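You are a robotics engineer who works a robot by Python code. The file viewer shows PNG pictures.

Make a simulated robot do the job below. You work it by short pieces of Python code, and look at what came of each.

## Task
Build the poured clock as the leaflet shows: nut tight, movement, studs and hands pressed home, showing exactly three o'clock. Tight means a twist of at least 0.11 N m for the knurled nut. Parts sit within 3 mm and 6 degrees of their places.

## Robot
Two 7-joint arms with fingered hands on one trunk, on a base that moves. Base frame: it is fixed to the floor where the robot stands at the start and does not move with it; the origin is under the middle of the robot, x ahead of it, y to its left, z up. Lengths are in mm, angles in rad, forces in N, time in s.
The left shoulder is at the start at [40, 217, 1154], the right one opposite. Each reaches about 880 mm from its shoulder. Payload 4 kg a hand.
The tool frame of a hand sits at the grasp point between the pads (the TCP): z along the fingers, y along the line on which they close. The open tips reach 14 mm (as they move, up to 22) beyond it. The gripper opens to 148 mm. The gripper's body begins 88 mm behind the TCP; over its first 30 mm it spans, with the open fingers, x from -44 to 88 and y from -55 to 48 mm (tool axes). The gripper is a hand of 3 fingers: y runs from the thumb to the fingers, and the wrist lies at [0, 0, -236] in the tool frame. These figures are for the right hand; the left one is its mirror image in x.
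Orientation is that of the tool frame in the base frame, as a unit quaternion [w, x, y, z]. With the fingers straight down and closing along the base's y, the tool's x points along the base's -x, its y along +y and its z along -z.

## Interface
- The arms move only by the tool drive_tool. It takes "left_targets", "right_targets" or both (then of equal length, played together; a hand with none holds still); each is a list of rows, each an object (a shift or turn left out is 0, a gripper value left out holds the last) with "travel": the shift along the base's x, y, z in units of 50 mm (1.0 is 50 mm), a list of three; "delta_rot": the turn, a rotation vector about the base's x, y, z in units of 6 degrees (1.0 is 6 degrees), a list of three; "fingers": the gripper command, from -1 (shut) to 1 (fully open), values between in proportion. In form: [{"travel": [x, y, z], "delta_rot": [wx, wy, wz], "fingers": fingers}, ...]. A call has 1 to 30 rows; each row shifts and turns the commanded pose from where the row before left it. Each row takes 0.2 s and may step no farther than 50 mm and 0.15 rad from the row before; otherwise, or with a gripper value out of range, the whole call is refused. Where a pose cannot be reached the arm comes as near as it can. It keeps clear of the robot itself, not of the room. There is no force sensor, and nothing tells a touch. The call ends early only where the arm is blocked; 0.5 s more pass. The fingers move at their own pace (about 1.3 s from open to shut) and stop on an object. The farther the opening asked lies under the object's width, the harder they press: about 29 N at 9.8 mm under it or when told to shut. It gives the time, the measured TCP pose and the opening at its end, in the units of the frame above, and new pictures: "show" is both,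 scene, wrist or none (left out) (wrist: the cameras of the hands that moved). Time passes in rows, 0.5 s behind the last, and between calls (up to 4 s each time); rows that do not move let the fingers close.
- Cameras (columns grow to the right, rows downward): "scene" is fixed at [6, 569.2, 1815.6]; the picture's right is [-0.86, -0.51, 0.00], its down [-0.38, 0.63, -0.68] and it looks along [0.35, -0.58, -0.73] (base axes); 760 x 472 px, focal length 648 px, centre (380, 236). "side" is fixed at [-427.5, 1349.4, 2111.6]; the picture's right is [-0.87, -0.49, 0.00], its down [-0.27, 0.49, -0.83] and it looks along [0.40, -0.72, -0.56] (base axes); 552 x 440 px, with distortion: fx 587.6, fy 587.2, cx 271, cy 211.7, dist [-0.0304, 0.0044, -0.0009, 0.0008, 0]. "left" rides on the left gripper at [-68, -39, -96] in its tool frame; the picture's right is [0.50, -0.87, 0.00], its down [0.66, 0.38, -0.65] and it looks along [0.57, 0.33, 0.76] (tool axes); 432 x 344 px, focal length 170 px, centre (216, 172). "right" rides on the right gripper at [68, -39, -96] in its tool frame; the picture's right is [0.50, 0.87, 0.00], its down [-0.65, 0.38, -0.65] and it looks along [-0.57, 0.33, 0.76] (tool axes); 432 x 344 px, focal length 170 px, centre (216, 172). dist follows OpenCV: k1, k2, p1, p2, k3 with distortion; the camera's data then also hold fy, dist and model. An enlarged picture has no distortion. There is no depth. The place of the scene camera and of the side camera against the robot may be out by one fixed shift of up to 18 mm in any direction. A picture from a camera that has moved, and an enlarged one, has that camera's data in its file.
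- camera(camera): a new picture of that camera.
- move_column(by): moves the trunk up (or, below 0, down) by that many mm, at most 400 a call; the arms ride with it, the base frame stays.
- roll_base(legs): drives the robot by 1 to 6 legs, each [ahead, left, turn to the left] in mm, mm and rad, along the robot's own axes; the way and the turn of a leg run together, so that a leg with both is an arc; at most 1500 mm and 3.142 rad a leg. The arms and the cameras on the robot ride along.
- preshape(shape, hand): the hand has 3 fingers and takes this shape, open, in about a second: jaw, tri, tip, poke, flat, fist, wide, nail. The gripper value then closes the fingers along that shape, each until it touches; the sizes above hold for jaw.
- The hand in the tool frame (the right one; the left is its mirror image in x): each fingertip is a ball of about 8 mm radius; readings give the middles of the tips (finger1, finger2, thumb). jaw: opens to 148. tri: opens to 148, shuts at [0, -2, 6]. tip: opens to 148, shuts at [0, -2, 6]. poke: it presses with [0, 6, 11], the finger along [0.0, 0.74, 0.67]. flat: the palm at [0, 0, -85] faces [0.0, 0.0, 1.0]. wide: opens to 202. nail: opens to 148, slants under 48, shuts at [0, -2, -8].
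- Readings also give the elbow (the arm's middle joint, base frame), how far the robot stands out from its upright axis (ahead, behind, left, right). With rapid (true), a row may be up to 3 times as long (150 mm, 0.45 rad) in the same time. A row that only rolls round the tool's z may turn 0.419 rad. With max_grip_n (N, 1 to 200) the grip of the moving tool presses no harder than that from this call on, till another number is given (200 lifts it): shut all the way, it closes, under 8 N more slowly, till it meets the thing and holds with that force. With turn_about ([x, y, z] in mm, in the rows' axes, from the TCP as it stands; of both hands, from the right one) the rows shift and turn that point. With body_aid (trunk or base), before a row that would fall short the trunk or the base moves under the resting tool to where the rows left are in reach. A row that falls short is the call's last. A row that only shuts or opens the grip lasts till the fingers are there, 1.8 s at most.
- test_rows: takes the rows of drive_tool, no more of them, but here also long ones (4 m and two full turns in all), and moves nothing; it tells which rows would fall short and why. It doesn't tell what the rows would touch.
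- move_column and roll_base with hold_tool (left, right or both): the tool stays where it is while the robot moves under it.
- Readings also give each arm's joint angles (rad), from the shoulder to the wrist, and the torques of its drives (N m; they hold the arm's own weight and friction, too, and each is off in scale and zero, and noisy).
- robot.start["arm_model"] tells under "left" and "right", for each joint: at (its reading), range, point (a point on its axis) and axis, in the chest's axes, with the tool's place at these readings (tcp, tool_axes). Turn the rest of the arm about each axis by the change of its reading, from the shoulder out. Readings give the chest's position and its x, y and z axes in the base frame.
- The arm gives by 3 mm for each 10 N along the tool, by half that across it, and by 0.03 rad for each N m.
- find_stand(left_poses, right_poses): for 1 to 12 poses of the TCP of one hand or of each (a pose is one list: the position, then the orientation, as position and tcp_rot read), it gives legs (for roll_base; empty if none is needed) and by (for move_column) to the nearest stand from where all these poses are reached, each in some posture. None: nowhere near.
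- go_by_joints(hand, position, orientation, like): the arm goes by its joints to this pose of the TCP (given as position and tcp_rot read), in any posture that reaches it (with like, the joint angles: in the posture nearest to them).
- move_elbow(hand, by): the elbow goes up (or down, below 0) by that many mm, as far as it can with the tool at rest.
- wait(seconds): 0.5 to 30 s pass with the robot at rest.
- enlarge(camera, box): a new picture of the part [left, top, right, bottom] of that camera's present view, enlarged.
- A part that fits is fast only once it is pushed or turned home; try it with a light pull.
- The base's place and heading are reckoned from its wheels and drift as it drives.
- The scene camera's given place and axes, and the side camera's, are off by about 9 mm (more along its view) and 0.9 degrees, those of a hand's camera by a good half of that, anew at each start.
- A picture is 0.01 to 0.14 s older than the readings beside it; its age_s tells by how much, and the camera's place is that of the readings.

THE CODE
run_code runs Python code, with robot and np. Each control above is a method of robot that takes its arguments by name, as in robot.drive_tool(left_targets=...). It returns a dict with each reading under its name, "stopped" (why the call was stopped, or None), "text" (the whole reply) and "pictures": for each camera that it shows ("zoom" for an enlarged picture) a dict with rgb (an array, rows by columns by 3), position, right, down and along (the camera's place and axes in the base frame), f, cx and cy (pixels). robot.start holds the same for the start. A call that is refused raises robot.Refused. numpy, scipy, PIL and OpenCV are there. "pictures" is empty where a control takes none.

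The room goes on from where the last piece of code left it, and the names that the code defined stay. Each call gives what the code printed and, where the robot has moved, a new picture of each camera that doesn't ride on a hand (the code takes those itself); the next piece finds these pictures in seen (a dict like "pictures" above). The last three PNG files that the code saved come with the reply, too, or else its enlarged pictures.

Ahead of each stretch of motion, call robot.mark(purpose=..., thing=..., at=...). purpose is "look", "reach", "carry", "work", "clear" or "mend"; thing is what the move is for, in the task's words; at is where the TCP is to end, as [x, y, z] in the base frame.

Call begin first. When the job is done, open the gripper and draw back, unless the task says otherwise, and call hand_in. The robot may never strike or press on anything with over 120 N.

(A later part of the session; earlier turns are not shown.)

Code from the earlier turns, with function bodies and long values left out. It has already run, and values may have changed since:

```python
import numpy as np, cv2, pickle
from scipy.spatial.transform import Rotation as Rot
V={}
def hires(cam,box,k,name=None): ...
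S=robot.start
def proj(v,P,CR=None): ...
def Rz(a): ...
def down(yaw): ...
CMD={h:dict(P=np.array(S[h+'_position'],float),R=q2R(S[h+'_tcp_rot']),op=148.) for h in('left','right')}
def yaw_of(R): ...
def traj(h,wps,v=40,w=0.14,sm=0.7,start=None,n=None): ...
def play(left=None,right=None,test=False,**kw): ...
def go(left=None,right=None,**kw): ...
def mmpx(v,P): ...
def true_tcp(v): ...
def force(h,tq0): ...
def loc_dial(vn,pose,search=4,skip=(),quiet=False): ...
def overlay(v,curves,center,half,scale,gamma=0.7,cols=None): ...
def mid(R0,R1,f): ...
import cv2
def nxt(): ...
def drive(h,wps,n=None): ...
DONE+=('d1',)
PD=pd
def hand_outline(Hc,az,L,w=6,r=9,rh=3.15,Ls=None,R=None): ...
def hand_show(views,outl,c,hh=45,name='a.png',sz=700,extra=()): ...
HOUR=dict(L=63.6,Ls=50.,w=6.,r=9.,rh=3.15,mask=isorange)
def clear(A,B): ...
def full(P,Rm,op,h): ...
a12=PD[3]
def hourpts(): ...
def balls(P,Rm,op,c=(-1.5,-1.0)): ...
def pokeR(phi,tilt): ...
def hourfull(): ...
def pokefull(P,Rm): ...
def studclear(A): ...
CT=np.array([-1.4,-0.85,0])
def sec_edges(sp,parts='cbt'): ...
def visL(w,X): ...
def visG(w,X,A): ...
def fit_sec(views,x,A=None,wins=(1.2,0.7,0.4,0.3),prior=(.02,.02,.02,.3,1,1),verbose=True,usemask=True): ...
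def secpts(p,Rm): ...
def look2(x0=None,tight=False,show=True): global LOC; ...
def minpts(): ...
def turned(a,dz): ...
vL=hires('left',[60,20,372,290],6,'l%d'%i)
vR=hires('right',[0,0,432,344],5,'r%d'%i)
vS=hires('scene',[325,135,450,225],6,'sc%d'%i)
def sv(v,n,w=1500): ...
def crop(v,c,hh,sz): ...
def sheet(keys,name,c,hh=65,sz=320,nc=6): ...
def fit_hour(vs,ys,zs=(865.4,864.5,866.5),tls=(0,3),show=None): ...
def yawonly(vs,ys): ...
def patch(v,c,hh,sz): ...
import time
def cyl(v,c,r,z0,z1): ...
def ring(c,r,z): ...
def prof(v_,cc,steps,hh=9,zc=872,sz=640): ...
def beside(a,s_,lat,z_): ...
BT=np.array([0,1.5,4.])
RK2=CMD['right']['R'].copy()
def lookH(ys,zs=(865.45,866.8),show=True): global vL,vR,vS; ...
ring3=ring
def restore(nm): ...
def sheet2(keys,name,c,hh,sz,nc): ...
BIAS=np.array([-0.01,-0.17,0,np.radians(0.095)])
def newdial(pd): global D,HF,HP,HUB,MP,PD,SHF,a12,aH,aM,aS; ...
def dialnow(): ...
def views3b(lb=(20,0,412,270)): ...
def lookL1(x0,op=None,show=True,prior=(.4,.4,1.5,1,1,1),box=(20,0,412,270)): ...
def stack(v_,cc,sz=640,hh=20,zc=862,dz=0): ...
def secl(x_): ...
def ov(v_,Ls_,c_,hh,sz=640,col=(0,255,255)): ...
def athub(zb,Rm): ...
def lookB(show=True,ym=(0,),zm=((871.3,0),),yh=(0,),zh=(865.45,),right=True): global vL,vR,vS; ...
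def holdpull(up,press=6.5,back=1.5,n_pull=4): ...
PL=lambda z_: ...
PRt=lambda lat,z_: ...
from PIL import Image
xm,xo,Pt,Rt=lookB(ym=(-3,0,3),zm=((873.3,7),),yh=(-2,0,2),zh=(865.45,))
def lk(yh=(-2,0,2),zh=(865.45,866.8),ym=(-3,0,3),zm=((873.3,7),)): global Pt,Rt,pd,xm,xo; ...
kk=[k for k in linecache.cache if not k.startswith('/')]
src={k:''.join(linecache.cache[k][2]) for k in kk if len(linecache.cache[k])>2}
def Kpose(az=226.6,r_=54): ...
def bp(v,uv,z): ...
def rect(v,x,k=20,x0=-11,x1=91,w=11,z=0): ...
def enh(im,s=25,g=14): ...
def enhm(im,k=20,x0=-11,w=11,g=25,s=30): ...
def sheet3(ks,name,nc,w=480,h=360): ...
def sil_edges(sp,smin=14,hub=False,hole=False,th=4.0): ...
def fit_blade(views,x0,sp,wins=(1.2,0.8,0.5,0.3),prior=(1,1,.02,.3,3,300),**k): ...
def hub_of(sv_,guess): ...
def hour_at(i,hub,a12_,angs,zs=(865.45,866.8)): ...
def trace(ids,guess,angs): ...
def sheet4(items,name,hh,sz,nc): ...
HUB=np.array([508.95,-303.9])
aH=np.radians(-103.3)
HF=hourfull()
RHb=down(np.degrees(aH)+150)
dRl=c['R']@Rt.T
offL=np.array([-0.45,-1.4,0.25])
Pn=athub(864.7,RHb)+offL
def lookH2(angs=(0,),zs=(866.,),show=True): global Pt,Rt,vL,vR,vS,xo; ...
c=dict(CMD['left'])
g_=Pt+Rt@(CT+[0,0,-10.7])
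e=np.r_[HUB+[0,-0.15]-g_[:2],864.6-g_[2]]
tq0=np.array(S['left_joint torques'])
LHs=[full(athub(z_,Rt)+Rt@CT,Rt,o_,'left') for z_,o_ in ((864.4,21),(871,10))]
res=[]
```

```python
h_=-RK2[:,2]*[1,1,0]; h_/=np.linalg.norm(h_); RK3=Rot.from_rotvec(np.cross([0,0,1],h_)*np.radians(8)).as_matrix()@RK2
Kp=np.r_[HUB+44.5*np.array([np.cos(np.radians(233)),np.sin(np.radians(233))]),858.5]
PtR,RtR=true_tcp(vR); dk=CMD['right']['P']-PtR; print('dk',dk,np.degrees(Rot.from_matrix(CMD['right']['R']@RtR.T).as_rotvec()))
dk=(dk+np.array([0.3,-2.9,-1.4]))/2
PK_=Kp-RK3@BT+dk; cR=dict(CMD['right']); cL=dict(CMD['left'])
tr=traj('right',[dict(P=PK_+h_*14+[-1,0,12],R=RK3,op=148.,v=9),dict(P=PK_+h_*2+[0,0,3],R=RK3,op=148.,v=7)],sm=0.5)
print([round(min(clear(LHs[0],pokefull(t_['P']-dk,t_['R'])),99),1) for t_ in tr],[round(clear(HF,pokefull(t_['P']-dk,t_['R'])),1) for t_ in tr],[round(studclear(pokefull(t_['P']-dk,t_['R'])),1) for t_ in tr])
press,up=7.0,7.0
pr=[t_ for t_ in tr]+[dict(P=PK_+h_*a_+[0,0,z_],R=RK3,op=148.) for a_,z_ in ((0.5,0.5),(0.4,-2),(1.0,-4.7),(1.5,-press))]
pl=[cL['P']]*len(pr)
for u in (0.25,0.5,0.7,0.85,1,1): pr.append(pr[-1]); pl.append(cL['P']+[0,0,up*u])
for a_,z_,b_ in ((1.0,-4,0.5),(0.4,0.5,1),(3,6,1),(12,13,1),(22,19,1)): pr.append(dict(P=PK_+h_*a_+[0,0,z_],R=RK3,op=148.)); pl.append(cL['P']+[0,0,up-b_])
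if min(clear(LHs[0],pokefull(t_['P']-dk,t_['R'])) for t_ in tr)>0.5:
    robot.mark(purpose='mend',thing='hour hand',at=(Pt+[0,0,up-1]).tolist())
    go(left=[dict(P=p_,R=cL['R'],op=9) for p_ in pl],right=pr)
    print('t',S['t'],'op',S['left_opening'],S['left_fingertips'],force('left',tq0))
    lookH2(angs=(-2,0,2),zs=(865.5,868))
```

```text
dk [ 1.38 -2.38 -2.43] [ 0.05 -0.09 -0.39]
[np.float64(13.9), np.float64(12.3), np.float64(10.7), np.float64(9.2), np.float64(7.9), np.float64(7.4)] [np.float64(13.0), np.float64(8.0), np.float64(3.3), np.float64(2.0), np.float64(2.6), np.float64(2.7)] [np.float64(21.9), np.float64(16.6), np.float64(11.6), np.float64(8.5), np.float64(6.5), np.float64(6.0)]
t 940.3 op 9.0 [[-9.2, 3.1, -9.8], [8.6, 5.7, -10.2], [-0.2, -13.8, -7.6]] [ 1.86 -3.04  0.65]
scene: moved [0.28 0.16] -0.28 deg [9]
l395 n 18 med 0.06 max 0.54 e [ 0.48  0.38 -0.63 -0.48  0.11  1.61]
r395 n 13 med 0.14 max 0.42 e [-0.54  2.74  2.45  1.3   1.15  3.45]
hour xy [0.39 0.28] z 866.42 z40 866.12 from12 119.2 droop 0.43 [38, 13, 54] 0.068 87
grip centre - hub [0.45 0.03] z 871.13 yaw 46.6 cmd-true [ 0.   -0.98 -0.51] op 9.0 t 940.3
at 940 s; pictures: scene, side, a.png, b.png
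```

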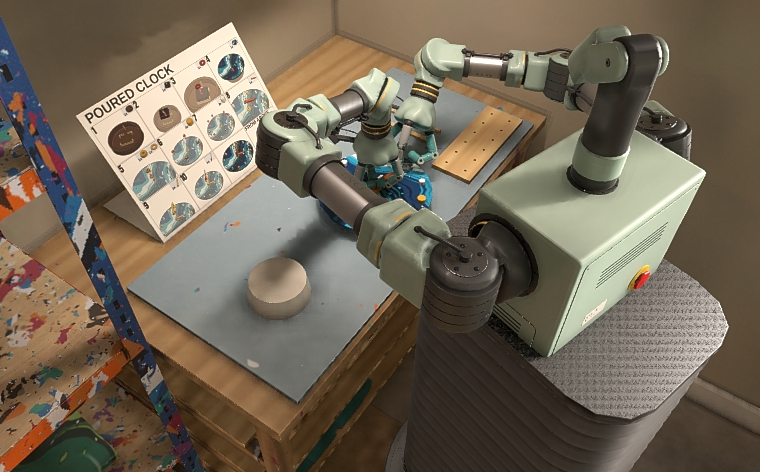

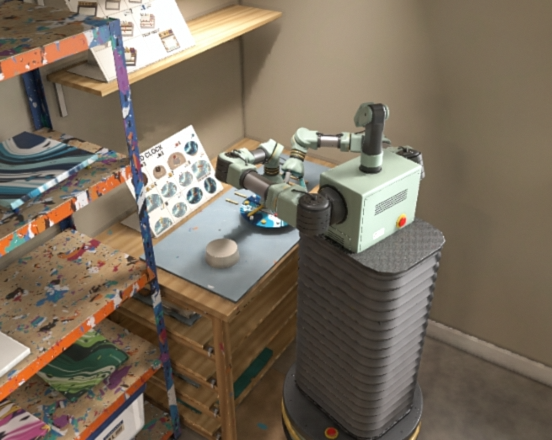

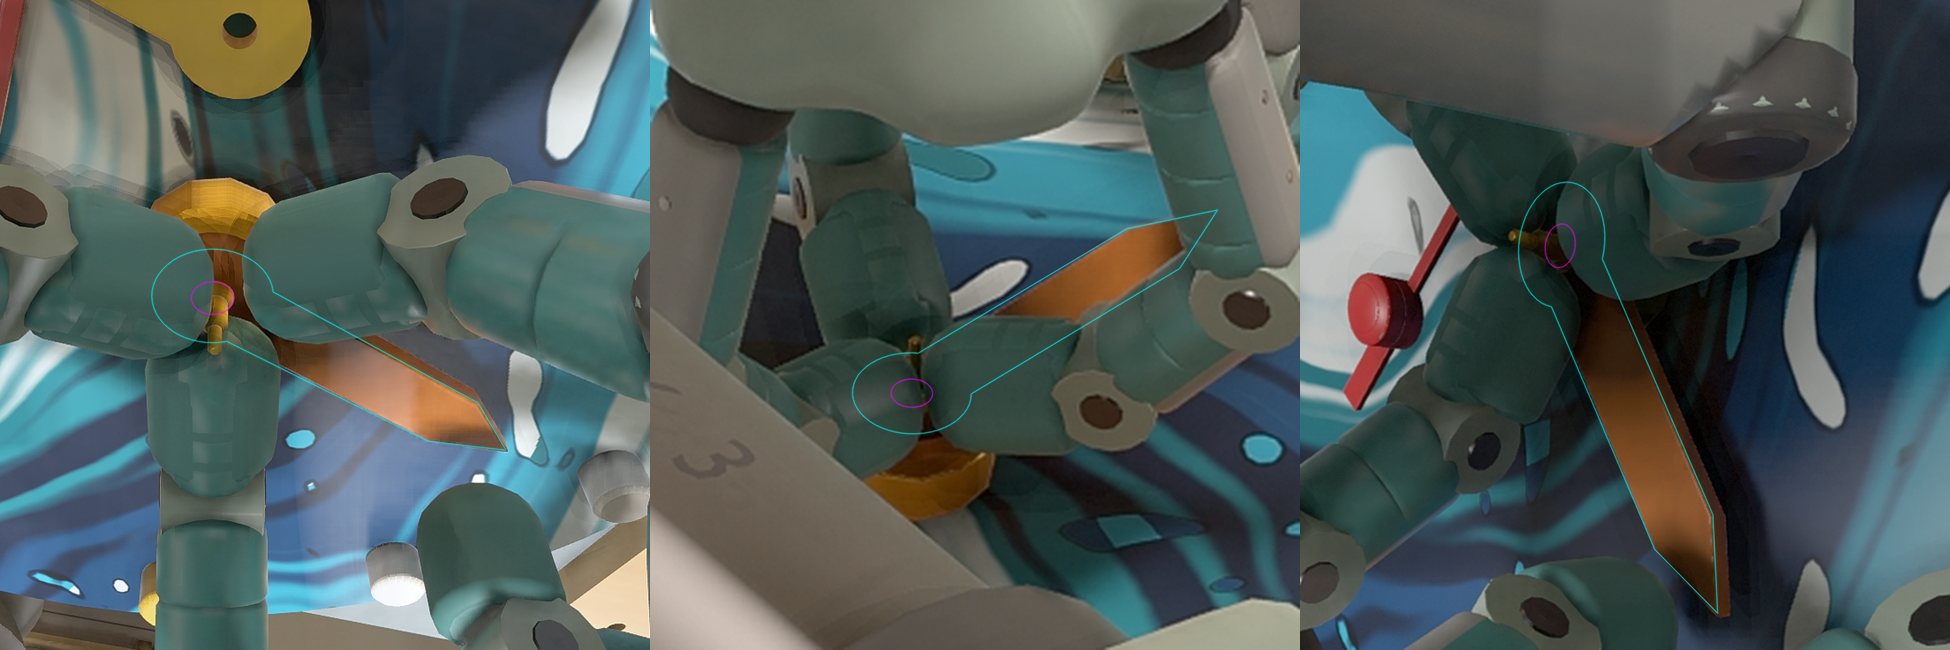

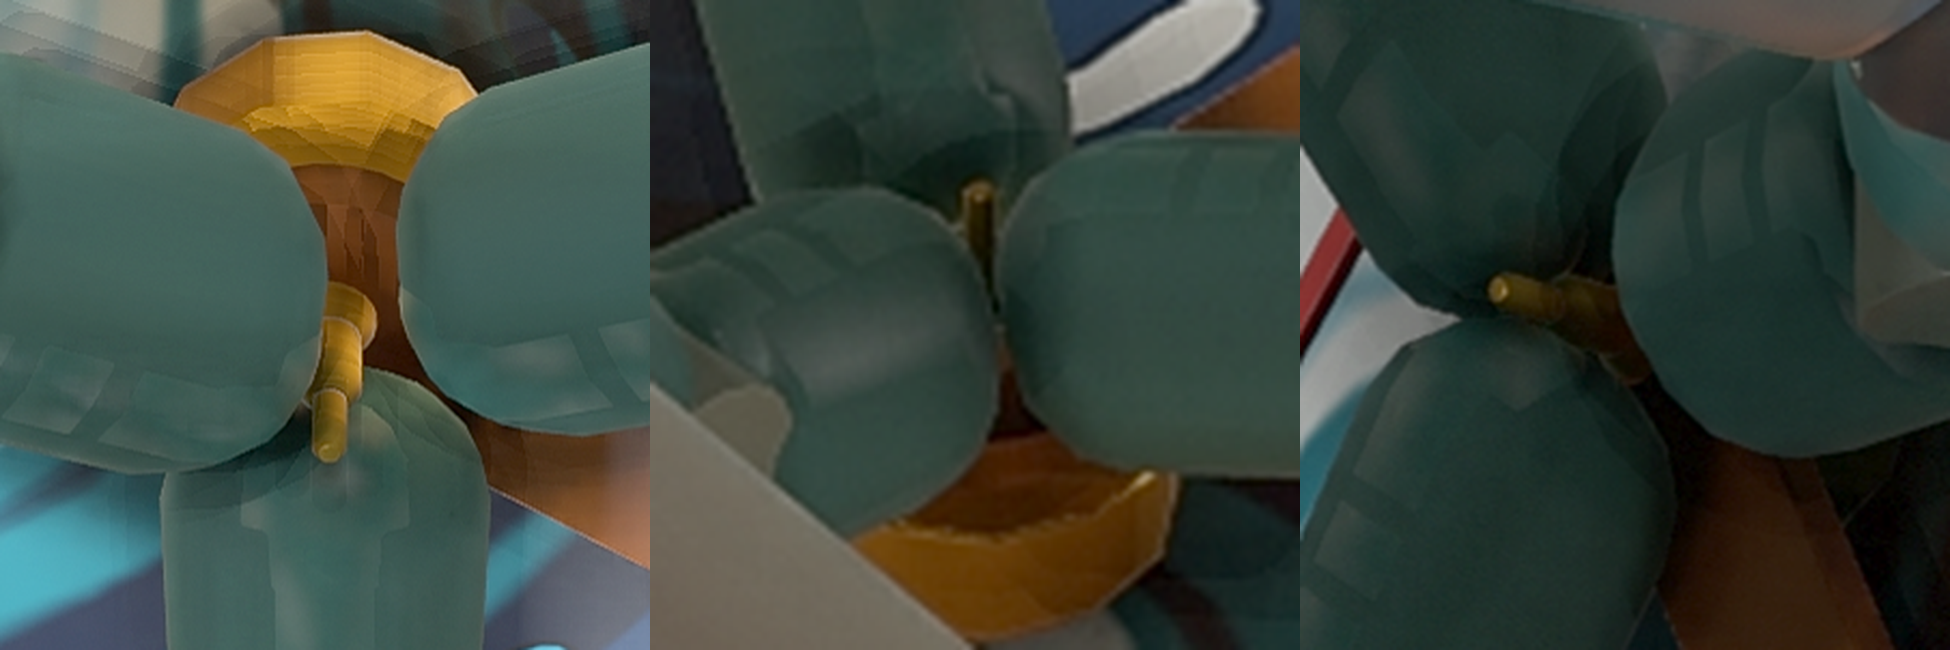

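```python
aH=xo[3]; cL=dict(CMD['left']); cR=dict(CMD['right']); dA=(a12-np.radians(0.25)-np.pi/2)-aH; print(np.degrees(dA))
loc=CT+[0,0,-10.7]; ctr=cL['P']+cL['R']@loc
us=[0,0.06,0.2,0.4,0.6,0.8,0.94,1]; zs=[0.9,1.2,1.2,1.2,1.2,1.2,1.2,1.2]
wl=[dict(P=ctr+[0,0,z_]+np.array([-0.3,0,0])*u-Rz(dA*u)@cL['R']@loc,R=Rz(dA*u)@cL['R'],op=9) for u,z_ in zip(us,zs)]
PR4=cR['P']+h_*36+[0,0,12]
wr=traj('right',[dict(P=PR4,R=RK3,op=148.,v=10)],sm=0.5)
for i,w_ in enumerate(wl):
    r=wr[min(i,len(wr)-1)]; A_=pokefull(r['P']-dk,r['R']); aH_=aH; aH=aH_+dA*us[i]; HF_=hourfull(); aH=aH_
    print('%.1f %.1f'%(clear(full(w_['P']+w_['R']@CT+[0,1,0],w_['R'],9,'left'),A_),clear(HF_,A_)),end=' | ')
robot.mark(purpose='mend',thing='hour hand',at=wl[-1]['P'].tolist())
go(left=wl,right=wr); print(S['left_opening'],S['left_fingertips'])
lookH2(angs=(0,10,16,20,23,26,29,32),zs=(866.3,))
```

```text
28.902741961791385
19.1 6.5 | 24.0 10.4 | 29.9 17.4 | 36.2 26.0 | 41.9 34.6 | 44.3 40.6 | 42.8 43.7 | 41.6 45.2 | 9.1 [[-9.9, 5.4, -9.6], [9.8, 5.6, -8.4], [0.4, -14.4, -7.3]]
scene: moved [0.24 0.23] -0.20 deg [11]
l397 n 21 med 0.09 max 1.25 e [-0.71 -0.25 -1.22  0.86  0.6   1.68]
r397 n 22 med 0.04 max 1.63 e [0.23 1.97 1.4  1.64 2.73 2.88]
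hour xy [ 0.06 -0.26] z 865.51 z40 865.29 from12 119.0 droop 0.32 [60, 3, 61] 0.068 91
grip centre - hub [ 0.23 -0.71] z 872.23 yaw 75.4 cmd-true [-0.02 -0.24 -0.41] op 9.1 t 942.2
at 942 s; pictures: scene, side, a.png, b.png
```

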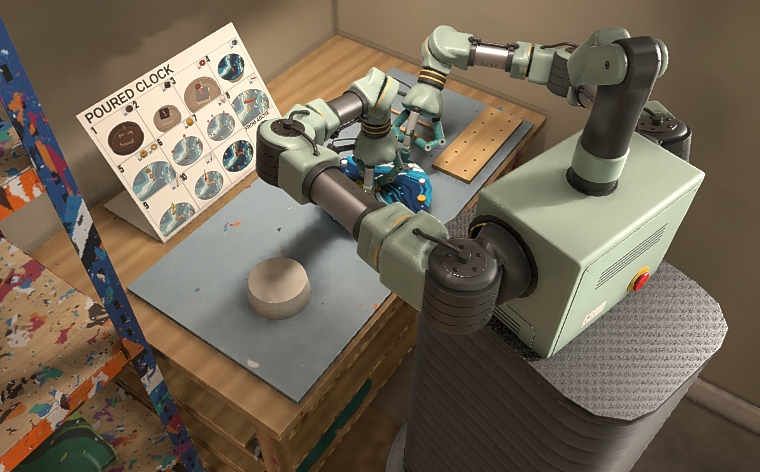

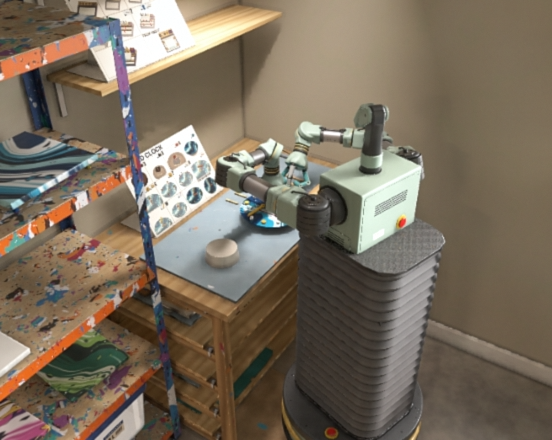

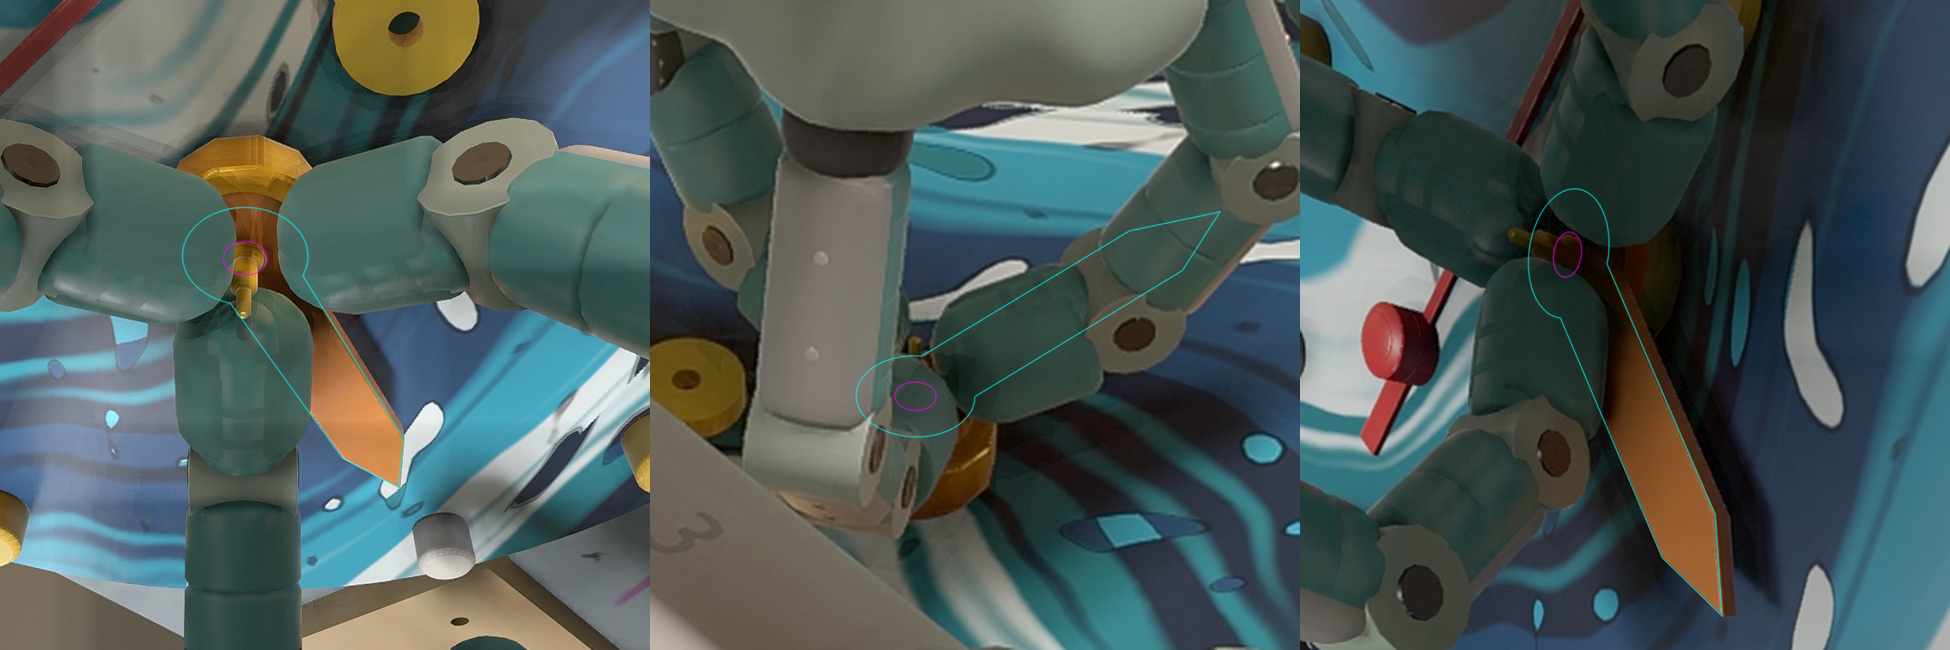

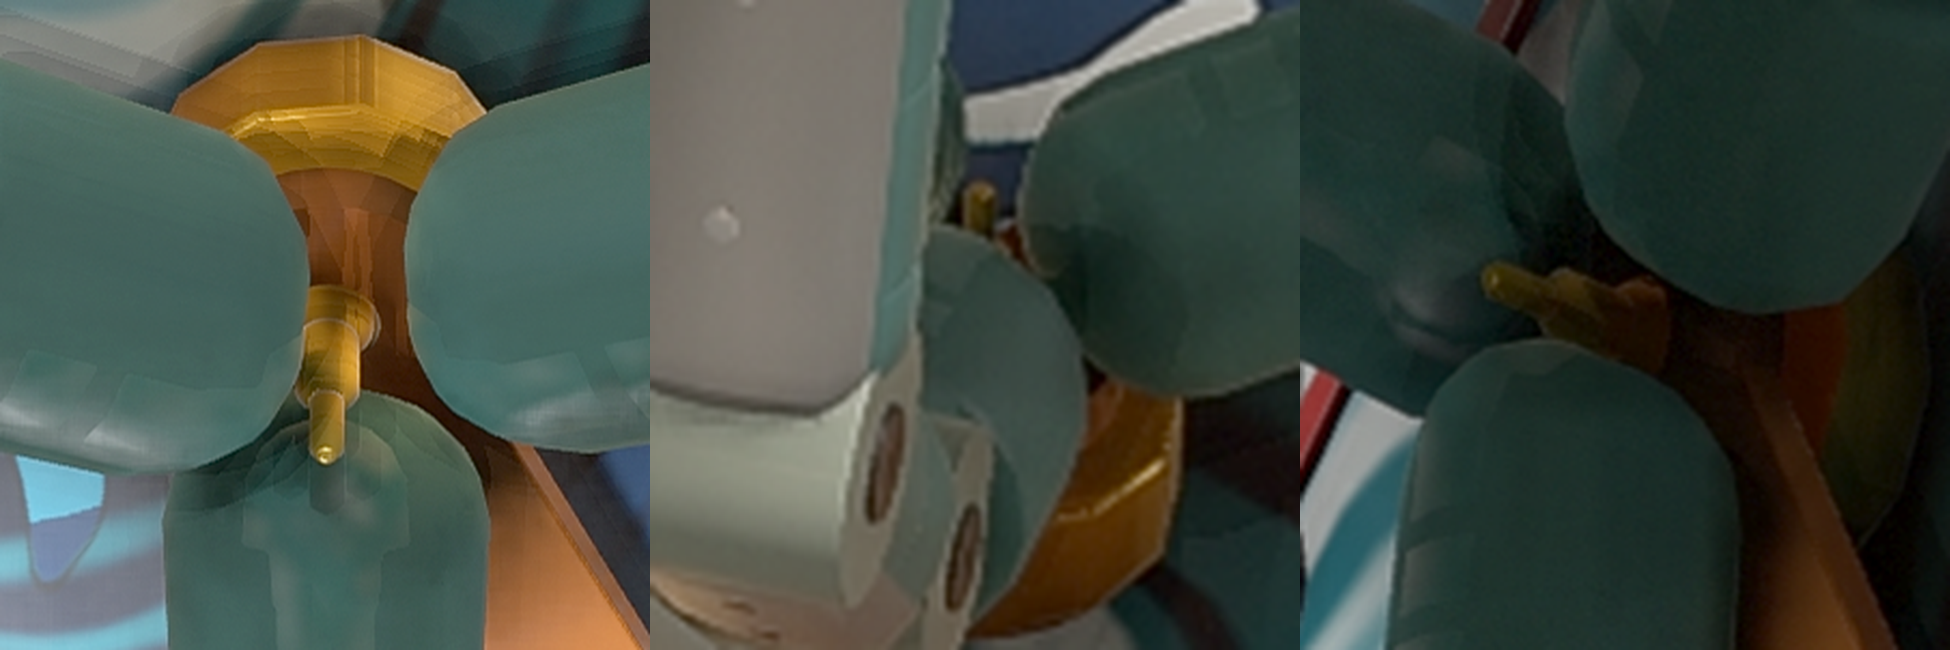

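```python
aH=xo[3]; HF=hourfull(); HP=hourpts(); pv=np.r_[np.cos(aH),np.sin(aH),0]; qv=np.r_[-pv[1],pv[0],0]
print(np.degrees(np.arctan2(h_[1],h_[0])),np.degrees(np.arccos(-RK3[2,2])),np.degrees(aH))
Rb=down(np.degrees(aH)+180)
def atblade(s_,lat,z_,Rm,a=None): return beside(aH if a is None else a,s_,lat,z_)-Rm@(CT+[0,0,-10.7])
NUT=(np.array([np.r_[HUB+12.3*np.array([np.cos(a),np.sin(a)]),z_] for a in np.arange(0,6.28,0.1) for z_ in (859.9,857)]),np.zeros(126))
for op,lat in ((28,-5.5),(21,-4.7),(12,-4.5)):
    A=full(atblade(34,lat,861.3,Rb)+Rb@CT,Rb,op,'left'); B=balls(atblade(34,lat,861.3,Rb),Rb,op)
    print(op,'nut %.1f hour %.1f stud %.1f'%(clear(A,NUT),clear(A,HF),studclear(A)),[(round((b-np.r_[HUB,0])@pv,1),round((b-np.r_[HUB,0])@qv,1)) for b in B[0]])
LHs=[full(atblade(34,lat,z_,Rb)+Rb@CT,Rb,op,'left') for op,lat,z_ in ((16,-4.5,861.3),(10,-4.5,868))]
res=[]
for s_ in (50,54,58):
  for lat in (16.5,19,22):
    Kp=beside(aH,s_,lat,858.5); best=(-99,)
    for phi in (255,265,275,285,295,305):
      for tilt in (30,38,46):
        Rm=pokeR(phi,tilt); A=pokefull(Kp-Rm@BT-[0,0,2],Rm); B=(A[0][4:],A[1][4:])
        ms=(min(clear(L_,A) for L_ in LHs),studclear(A),clear(A,HF)+1,(B[0][:,2]-B[1]).min()-846)
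        if min(ms)>best[0]: best=(round(min(ms),1),phi,tilt,np.round(ms,1))
    print(s_,lat,best)
```

```text
-85.98631788002105 45.75365737652203 -106.96802939195284
28 nut 1.6 hour 2.5 stud 18.0 [(np.float64(53.0), np.float64(-16.3)), (np.float64(14.8), np.float64(-16.4)), (np.float64(33.9), np.float64(16.6))]
21 nut 1.3 hour -0.2 stud 21.4 [(np.float64(49.9), np.float64(-13.8)), (np.float64(17.9), np.float64(-13.8)), (np.float64(33.9), np.float64(14.0))]
12 nut 1.8 hour -4.5 stud 25.1 [(np.float64(46.0), np.float64(-11.3)), (np.float64(21.8), np.float64(-11.3)), (np.float64(33.9), np.float64(9.7))]
50 16.5 (np.float64(-4.7), 305, 46, array([-4.7, -1.6,  3.6,  9.6]))
50 19 (np.float64(-3.2), 305, 46, array([-3.2, -1.9,  6. ,  9.6]))
50 22 (np.float64(-2.3), 285, 46, array([-2.3, -1.6,  8.8,  9.6]))
54 16.5 (np.float64(-2.8), 295, 46, array([-2.8, -2.5,  4.4,  9.6]))
54 19 (np.float64(-2.9), 295, 46, array([-1.4, -2.9,  6.8,  9.6]))
54 22 (np.float64(-1.5), 285, 46, array([-0.1, -1.5,  9.6,  9.6]))
58 16.5 (np.float64(-1.6), 295, 46, array([-0.5, -1.6,  5.9,  9.6]))
58 19 (np.float64(-2.0), 295, 46, array([ 0.7, -2. ,  8.2,  9.6]))
58 22 (np.float64(-1.2), 285, 46, array([ 2. , -1.2, 10.9,  9.6]))
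at 942 s; pictures: none, as the robot has not moved
```

```python
t0=time.time()
for nm,yw,sg in (('opt1',180,1),('opt2',120,-1)):
  Rb=down(np.degrees(aH)+yw)
  LHs=[full(atblade(34,-4.5*sg,z_,Rb)+Rb@CT,Rb,op,'left') for op,z_ in ((16,861.3),(10,868))]
  LHs=[(np.r_[LHs[0][0],LHs[1][0]][::1],np.r_[LHs[0][1],LHs[1][1]][::1])]
  out=[]
  for s_ in (46,50,54,58,62,66,72):
    for lat in (0,12,16,20,24,28):
      Kp=beside(aH,s_,lat*sg,858.5); best=(-99,)
      if clear((Kp[None],np.array([8.])),HF)<1.5 or clear((Kp[None],np.array([8.])),LHs[0])<1: continue
      for phi in range(215,330,8):
        for tilt in (30,38,46,54):
          Rm=pokeR(phi,tilt); A=pokefull(Kp-Rm@BT-[0,0,2],Rm); B=(A[0][4:],A[1][4:])
          m0=studclear(A)
          if m0<best[0]: continue
          ms=(clear(LHs[0],A),m0,clear(A,HF)+1,(B[0][:,2]-B[1]).min()-846)
          if min(ms)>best[0]: best=(round(min(ms),1),phi,tilt,np.round(ms,1))
      if best[0]>0.8: print(nm,s_,lat*sg,best)
print(time.time()-t0)
```

```text
opt1 58 24 (np.float64(2.1), 287, 46, array([ 3.2,  2.1, 12.8,  9.6]))
opt1 58 28 (np.float64(2.0), 287, 46, array([ 5.4,  2. , 16.5,  9.6]))
opt1 62 24 (np.float64(2.8), 287, 46, array([ 5.4,  2.8, 14.4,  9.6]))
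opt1 62 28 (np.float64(5.3), 287, 46, array([ 7.5,  5.3, 18. ,  9.6]))
opt1 66 16 (np.float64(3.5), 295, 46, array([4. , 3.5, 8.7, 9.6]))
opt1 66 20 (np.float64(2.9), 295, 46, array([ 5.8,  2.9, 12.4,  9.6]))
opt1 66 24 (np.float64(3.7), 287, 46, array([ 7.7,  3.7, 16. ,  9.6]))
opt1 66 28 (np.float64(5.4), 287, 46, array([ 9.7,  5.4, 19.6,  9.6]))
opt1 72 12 (np.float64(4.8), 239, 46, array([4.8, 5.4, 7.4, 9.6]))
opt1 72 16 (np.float64(3.6), 239, 46, array([ 5.6,  3.6, 10.6,  9.6]))
opt1 72 20 (np.float64(2.5), 295, 46, array([ 9.4,  2.5, 14.8,  9.6]))
opt1 72 24 (np.float64(4.1), 295, 46, array([11.2,  4.1, 18.5,  9.6]))
opt1 72 28 (np.float64(5.9), 295, 46, array([13.1,  5.9, 22.1,  9.6]))
opt2 58 -24 (np.float64(1.0), 215, 46, array([ 3.3,  1. , 12.8,  9.6]))
opt2 62 -24 (np.float64(1.9), 215, 46, array([ 5.5,  1.9, 14.4,  9.6]))
opt2 62 -28 (np.float64(3.4), 215, 46, array([ 7.6,  3.4, 18.1,  9.6]))
opt2 66 -16 (np.float64(1.5), 263, 46, array([1.5, 2.4, 8. , 9.6]))
opt2 66 -20 (np.float64(2.4), 263, 46, array([ 2.4,  2.6, 11.6,  9.6]))
opt2 66 -24 (np.float64(3.5), 215, 46, array([ 7.7,  3.5, 16. ,  9.6]))
opt2 66 -28 (np.float64(5.5), 215, 46, array([ 9.8,  5.5, 19.7,  9.6]))
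opt2 72 -12 (np.float64(4.1), 255, 46, array([5.9, 4.1, 7.6, 9.6]))
opt2 72 -16 (np.float64(4.6), 263, 46, array([ 6.1,  4.6, 10.7,  9.6]))
opt2 72 -20 (np.float64(2.4), 263, 46, array([ 7.2,  2.4, 14.1,  9.6]))
opt2 72 -24 (np.float64(3.0), 215, 38, array([ 3. ,  5.3, 17.3, 11.7]))
opt2 72 -28 (np.float64(5.1), 215, 38, array([ 5.1,  7. , 20.9, 11.7]))
8.881419897079468
at 942 s; pictures: none, as the robot has not moved
```

```python
v=V['sc2']; c_=np.array([494.3,-295.7,0]); L=[ring3(c_[:2],r_,z_) if False else np.c_[c_[0]+r_*np.cos(np.linspace(0,6.3,120)),c_[1]+r_*np.sin(np.linspace(0,6.3,120)),np.full(120,z_)] for r_,z_ in ((70,844),(80,844),(90,844),(80,820))]
cc_=np.array([494.3,-295.7,835]); hh=int(120/mmpx(v,cc_)); Image.fromarray(cv2.resize(overlay(v,[proj(v,o) for o in L],proj(v,cc_),hh,450/hh,gamma=0.6)[0],(900,900))).save('a.png')
```

```text
at 942 s; pictures: a.png
```

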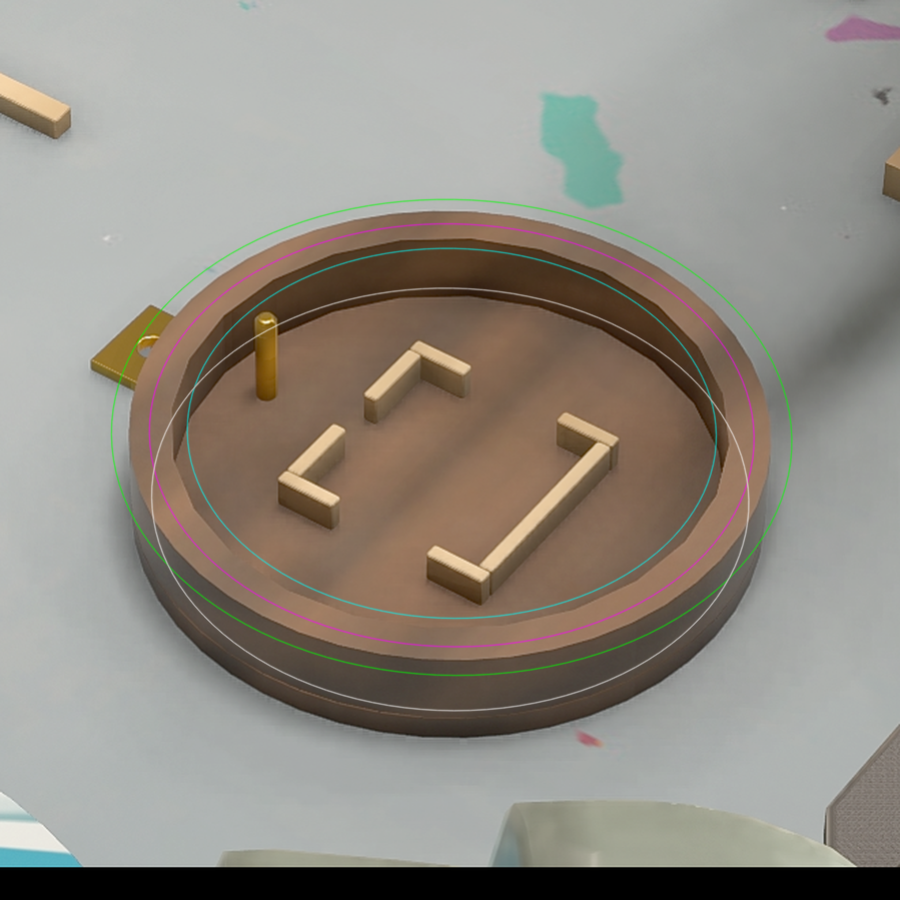

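```python
Rb=down(np.degrees(aH)+180); cL=dict(CMD['left']); cR=dict(CMD['right']); dRl=cL['R']@Rt.T; offL=np.array([-0.3,-0.6,0.3])
PtR,RtR=true_tcp(vR); dRr=cR['R']@RtR.T; print('dk',cR['P']-PtR,np.degrees(Rot.from_matrix(dRr).as_rotvec())); dk=np.array([0.8,-2.4,-1.6])
RK4=pokeR(287,46); h_=np.array([np.cos(np.radians(287)),np.sin(np.radians(287)),0]); Kp=beside(aH,61,26,858.5); PK_=Kp-RK4@BT+dk
wl=[dict(P=cL['P']+[0,0,3.2],R=cL['R'],op=28,n=1.6),dict(P=atblade(33,-5.5,875.5,Rb)+offL,R=dRl@Rb,op=28,v=12),dict(P=atblade(35,-5.5,871,Rb)+offL,R=dRl@Rb,op=28,v=6),dict(P=atblade(35,-5.5,861.5,Rb)+offL,R=dRl@Rb,op=28,v=5)]
tl=traj('left',wl,sm=0.5)
tr=traj('right',[dict(P=cR['P']+[30,-32,6],R=mid(RK3,RK4,0.6),op=148.,v=22),dict(P=PK_+h_*18+[0,0,17],R=RK4,op=148.,v=14)],sm=0.6)
SHA=(np.array([np.r_[HUB,z_] for z_ in np.arange(866,877.5,1)]),np.full(12,2.))
for i in range(max(len(tl),len(tr))):
    l=tl[min(i,len(tl)-1)]; r=tr[min(i,len(tr)-1)]; Rl_=dRl.T@l['R']
    A_=full(l['P']-offL+Rl_@CT,Rl_,l['op'],'left'); B_=pokefull(r['P']-dk,r['R'])
    print(i,'op %.0f LR %.1f'%(l['op'],clear(A_,B_)),'L: hour %.1f nut %.1f shaft %.1f'%(clear(A_,HF),clear(A_,NUT),clear(A_,SHA)),'R: hour %.1f stud %.1f'%(clear(B_,HF),studclear(B_)))
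print(play(tl,tr,test=True))
```

```text
dk [ 1.35 -2.45 -2.25] [-0.06 -0.43 -0.18]
0 op 13 LR 46.8 L: hour -1.1 nut 4.5 shaft 4.2 R: hour 38.2 stud 22.4
1 op 23 LR 58.9 L: hour 0.9 nut 7.1 shaft 8.3 R: hour 51.9 stud 29.0
2 op 28 LR 60.4 L: hour 2.7 nut 7.5 shaft 6.7 R: hour 60.7 stud 26.7
3 op 28 LR 45.6 L: hour 4.2 nut 7.3 shaft 4.1 R: hour 53.5 stud 19.9
4 op 28 LR 29.1 L: hour 5.5 nut 8.2 shaft 8.0 R: hour 42.5 stud 13.7
5 op 28 LR 17.9 L: hour 4.5 nut 7.8 shaft 11.0 R: hour 34.3 stud 10.7
6 op 28 LR 12.6 L: hour 2.7 nut 5.1 shaft 11.4 R: hour 31.3 stud 11.0
7 op 28 LR 10.7 L: hour 2.7 nut 2.9 shaft 11.4 R: hour 31.3 stud 11.0
8 op 28 LR 9.9 L: hour 2.5 nut 2.2 shaft 11.4 R: hour 31.3 stud 11.0
True
at 942 s; pictures: scene, side
```

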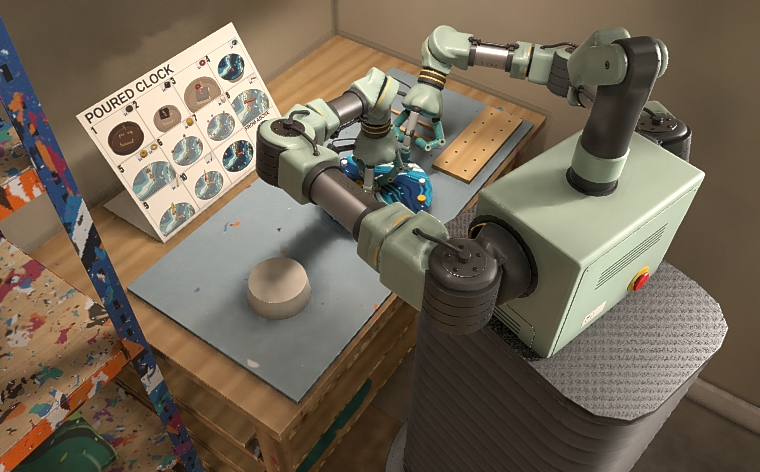

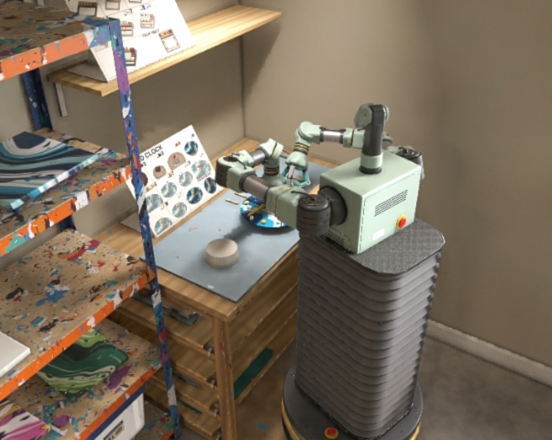

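```python
tl=[dict(P=cL['P']+[0,0,1.5],R=cL['R'],op=28)]+[dict(t_,op=28) for t_ in tl[1:]]
robot.mark(purpose='mend',thing='hour hand',at=atblade(35,-5.5,861.5,Rb).tolist())
go(left=tl,right=tr); print(S['left_opening'],S['left_fingertips'])
lookH2(angs=(0,),zs=(865.5,))
def sl():
    g_=Pt+Rt@(CT+[0,0,-10.7]); p_=np.array([np.cos(xo[3]),np.sin(xo[3])]); q_=np.array([-p_[1],p_[0]])
    print('grip s %.1f lat %.1f z %.1f'%((g_[:2]-xo[:2])@p_,(g_[:2]-xo[:2])@q_,g_[2]),'tips',[np.r_[((Pt+Rt@(np.array(t_)+CT+[0,0,-1.5]))[:2]-xo[:2])@np.c_[p_,q_],(Pt+Rt@(np.array(t_)+[0,0,-1.5]))[2]].round(1).tolist() for t_ in S['left_fingertips']])
sl()
```

```text
27.1 [[-18.8, 10.7, -8.2], [18.9, 10.6, -8.4], [-0.7, -21.6, -8.8]]
scene: moved [0.29 0.15] -0.18 deg [12]
l399 n 16 med 0.09 max 1.00 e [-0.72 -0.12 -0.67  0.76 -0.74  3.88]
r399 n 15 med 0.08 max 1.11 e [-0.05  2.02  0.4   2.63  3.78  6.15]
hour xy [0.04 0.1 ] z 865.76 z40 865.33 from12 118.8 droop 0.61 [84, 43, 14] 0.060 115
grip centre - hub [-16.41 -31.95] z 861.31 yaw 73.3 cmd-true [ 0.59 -0.48  0.49] op 27.1 t 944.4
grip s 35.4 lat -6.5 z 861.3 tips [[16.6, -17.2, 860.2], [54.3, -17.0, 860.5], [34.7, 15.1, 861.0]]
at 944 s; pictures: scene, side, a.png, b.png
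```

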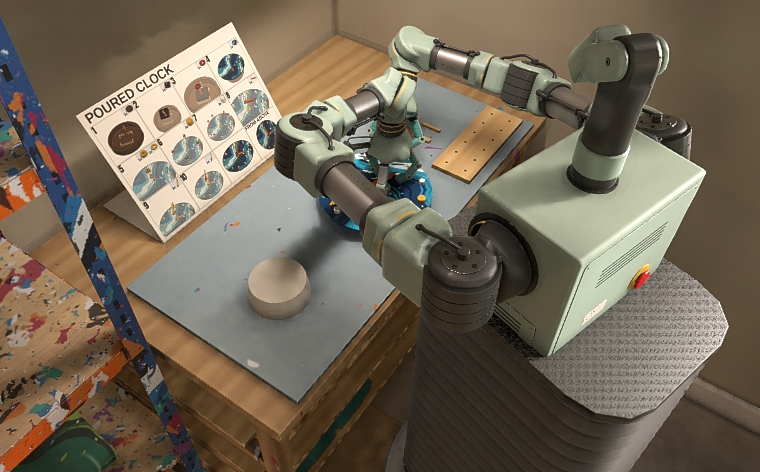

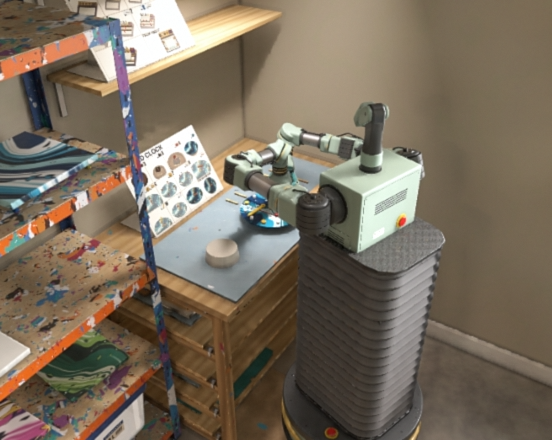

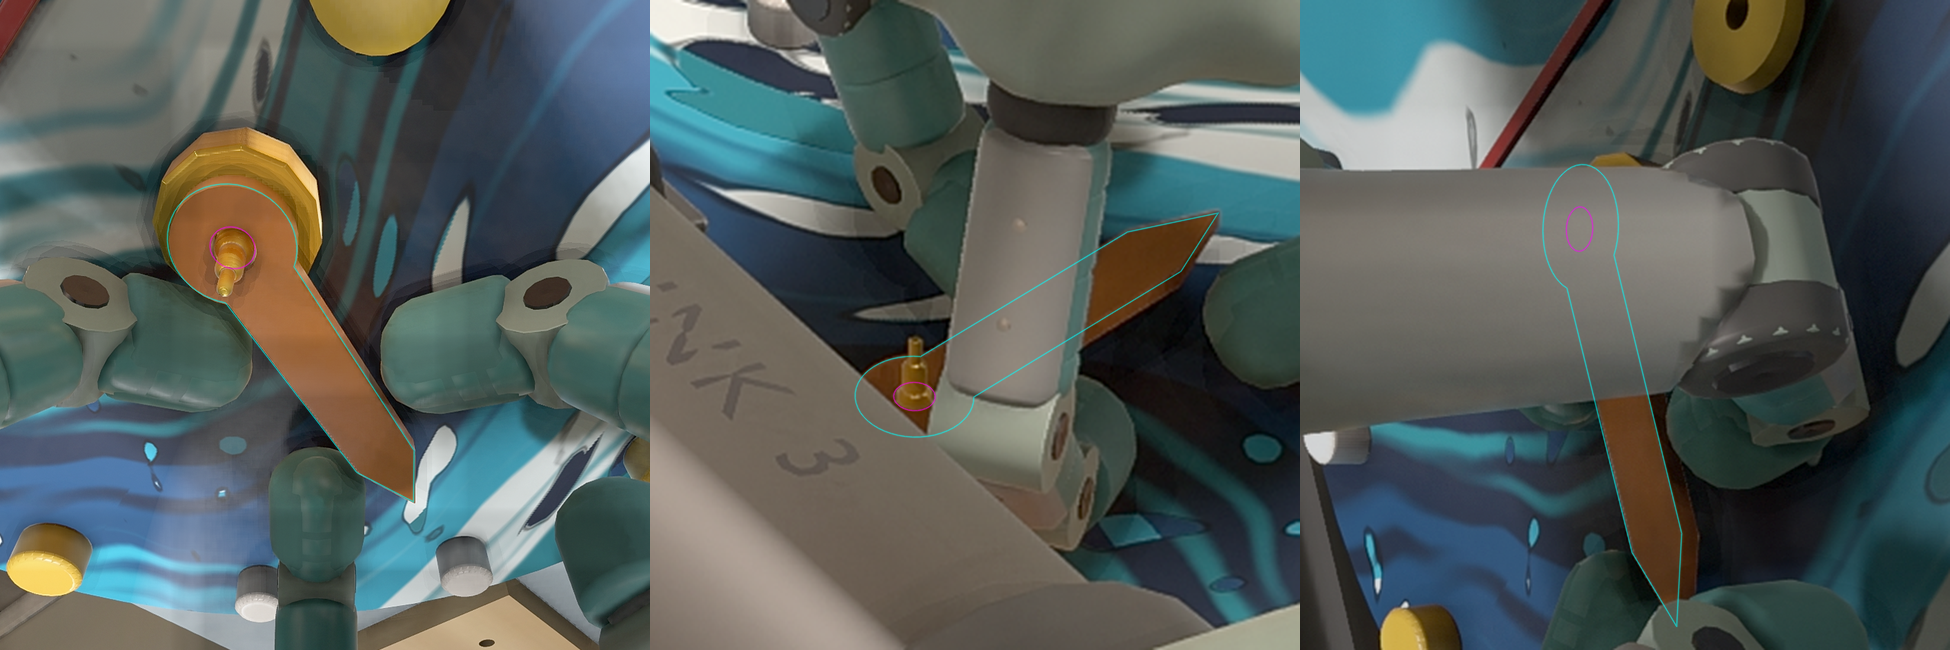

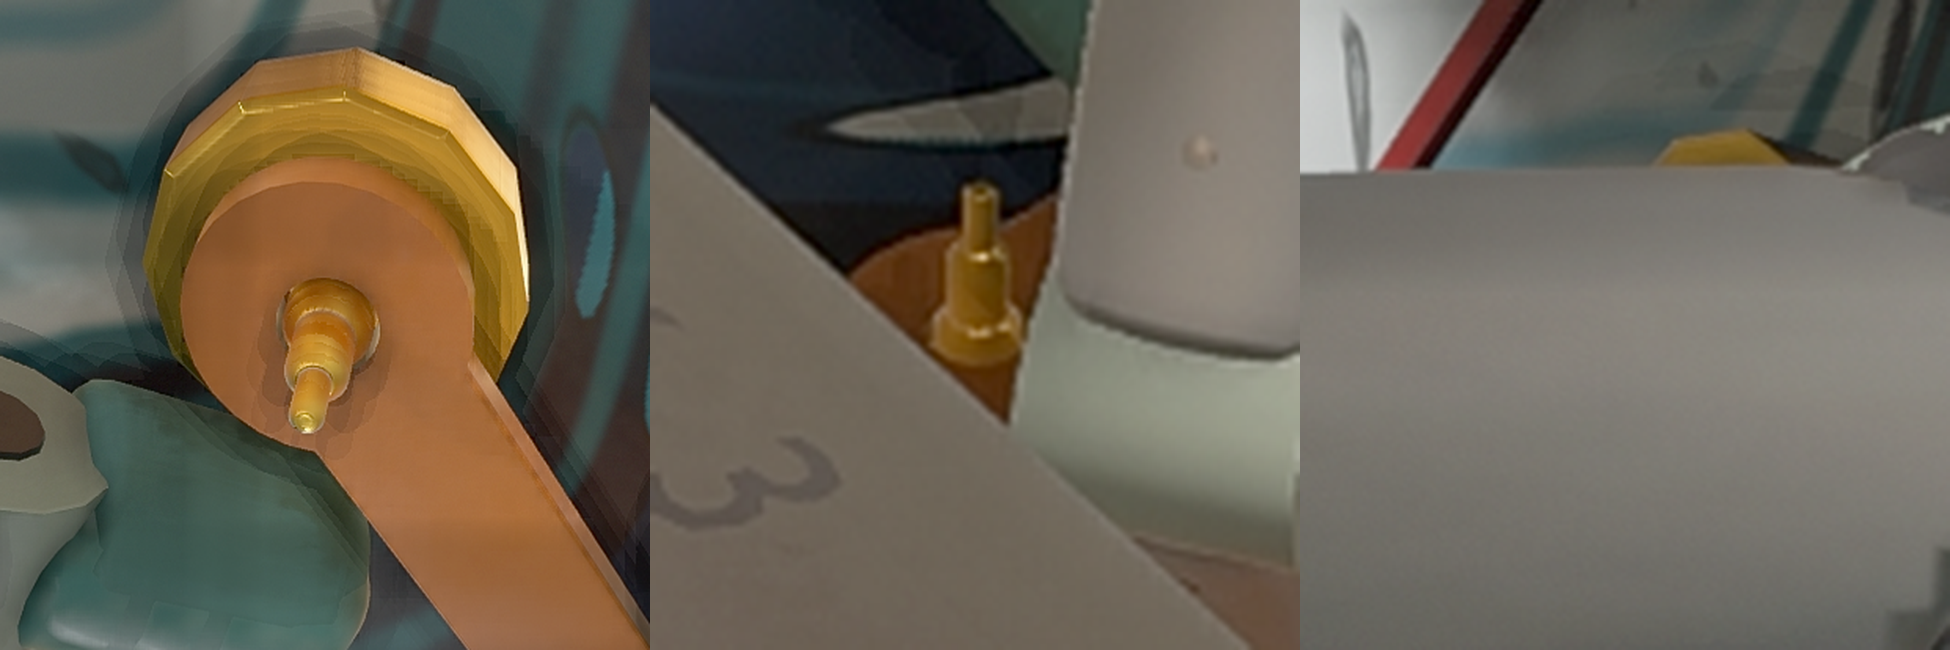

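```python
c=dict(CMD['left']); e=2.0*qv-0.6*pv+[0,0,0.7]
robot.mark(purpose='mend',thing='hour hand',at=(Pt+e).tolist())
drive('left',[dict(P=c['P']+e*0.8,R=c['R'],op=23),dict(P=c['P']+e,R=c['R'],op=9),dict(P=c['P']+e,R=c['R'],op=9),dict(P=c['P']+e,R=c['R'],op=9),dict(P=c['P']+e,R=c['R'],op=9)],n=10)
print(S['left_opening'],S['left_fingertips'])
lookH2(angs=(0,),zs=(865.5,)); sl(); sv(vL,'c.png',1200)
```

```text
15.1 [[-10.7, 6.9, -10.1], [10.1, 7.0, -9.8], [-0.4, -16.0, -9.5]]
scene: moved [0.31 0.16] -0.05 deg [13]
l401 n 16 med 0.10 max 0.97 e [-1.15 -1.16  0.06  0.32 -1.79  3.65]
r401 n 15 med 0.07 max 1.18 e [-0.21  1.91  0.46  2.92  3.06  5.88]
hour xy [ 0.02 -0.  ] z 865.75 z40 865.35 from12 118.7 droop 0.58 [60, 31, 15] 0.081 85
grip centre - hub [-14.14 -32.23] z 861.14 yaw 73.3 cmd-true [ 0.4  -0.22  1.36] op 15.1 t 946.2
grip s 34.9 lat -4.3 z 861.1 tips [[24.2, -11.2, 862.0], [45.0, -11.3, 861.7], [34.5, 11.7, 861.5]]
at 946 s; pictures: scene, side, a.png, b.png, c.png
```

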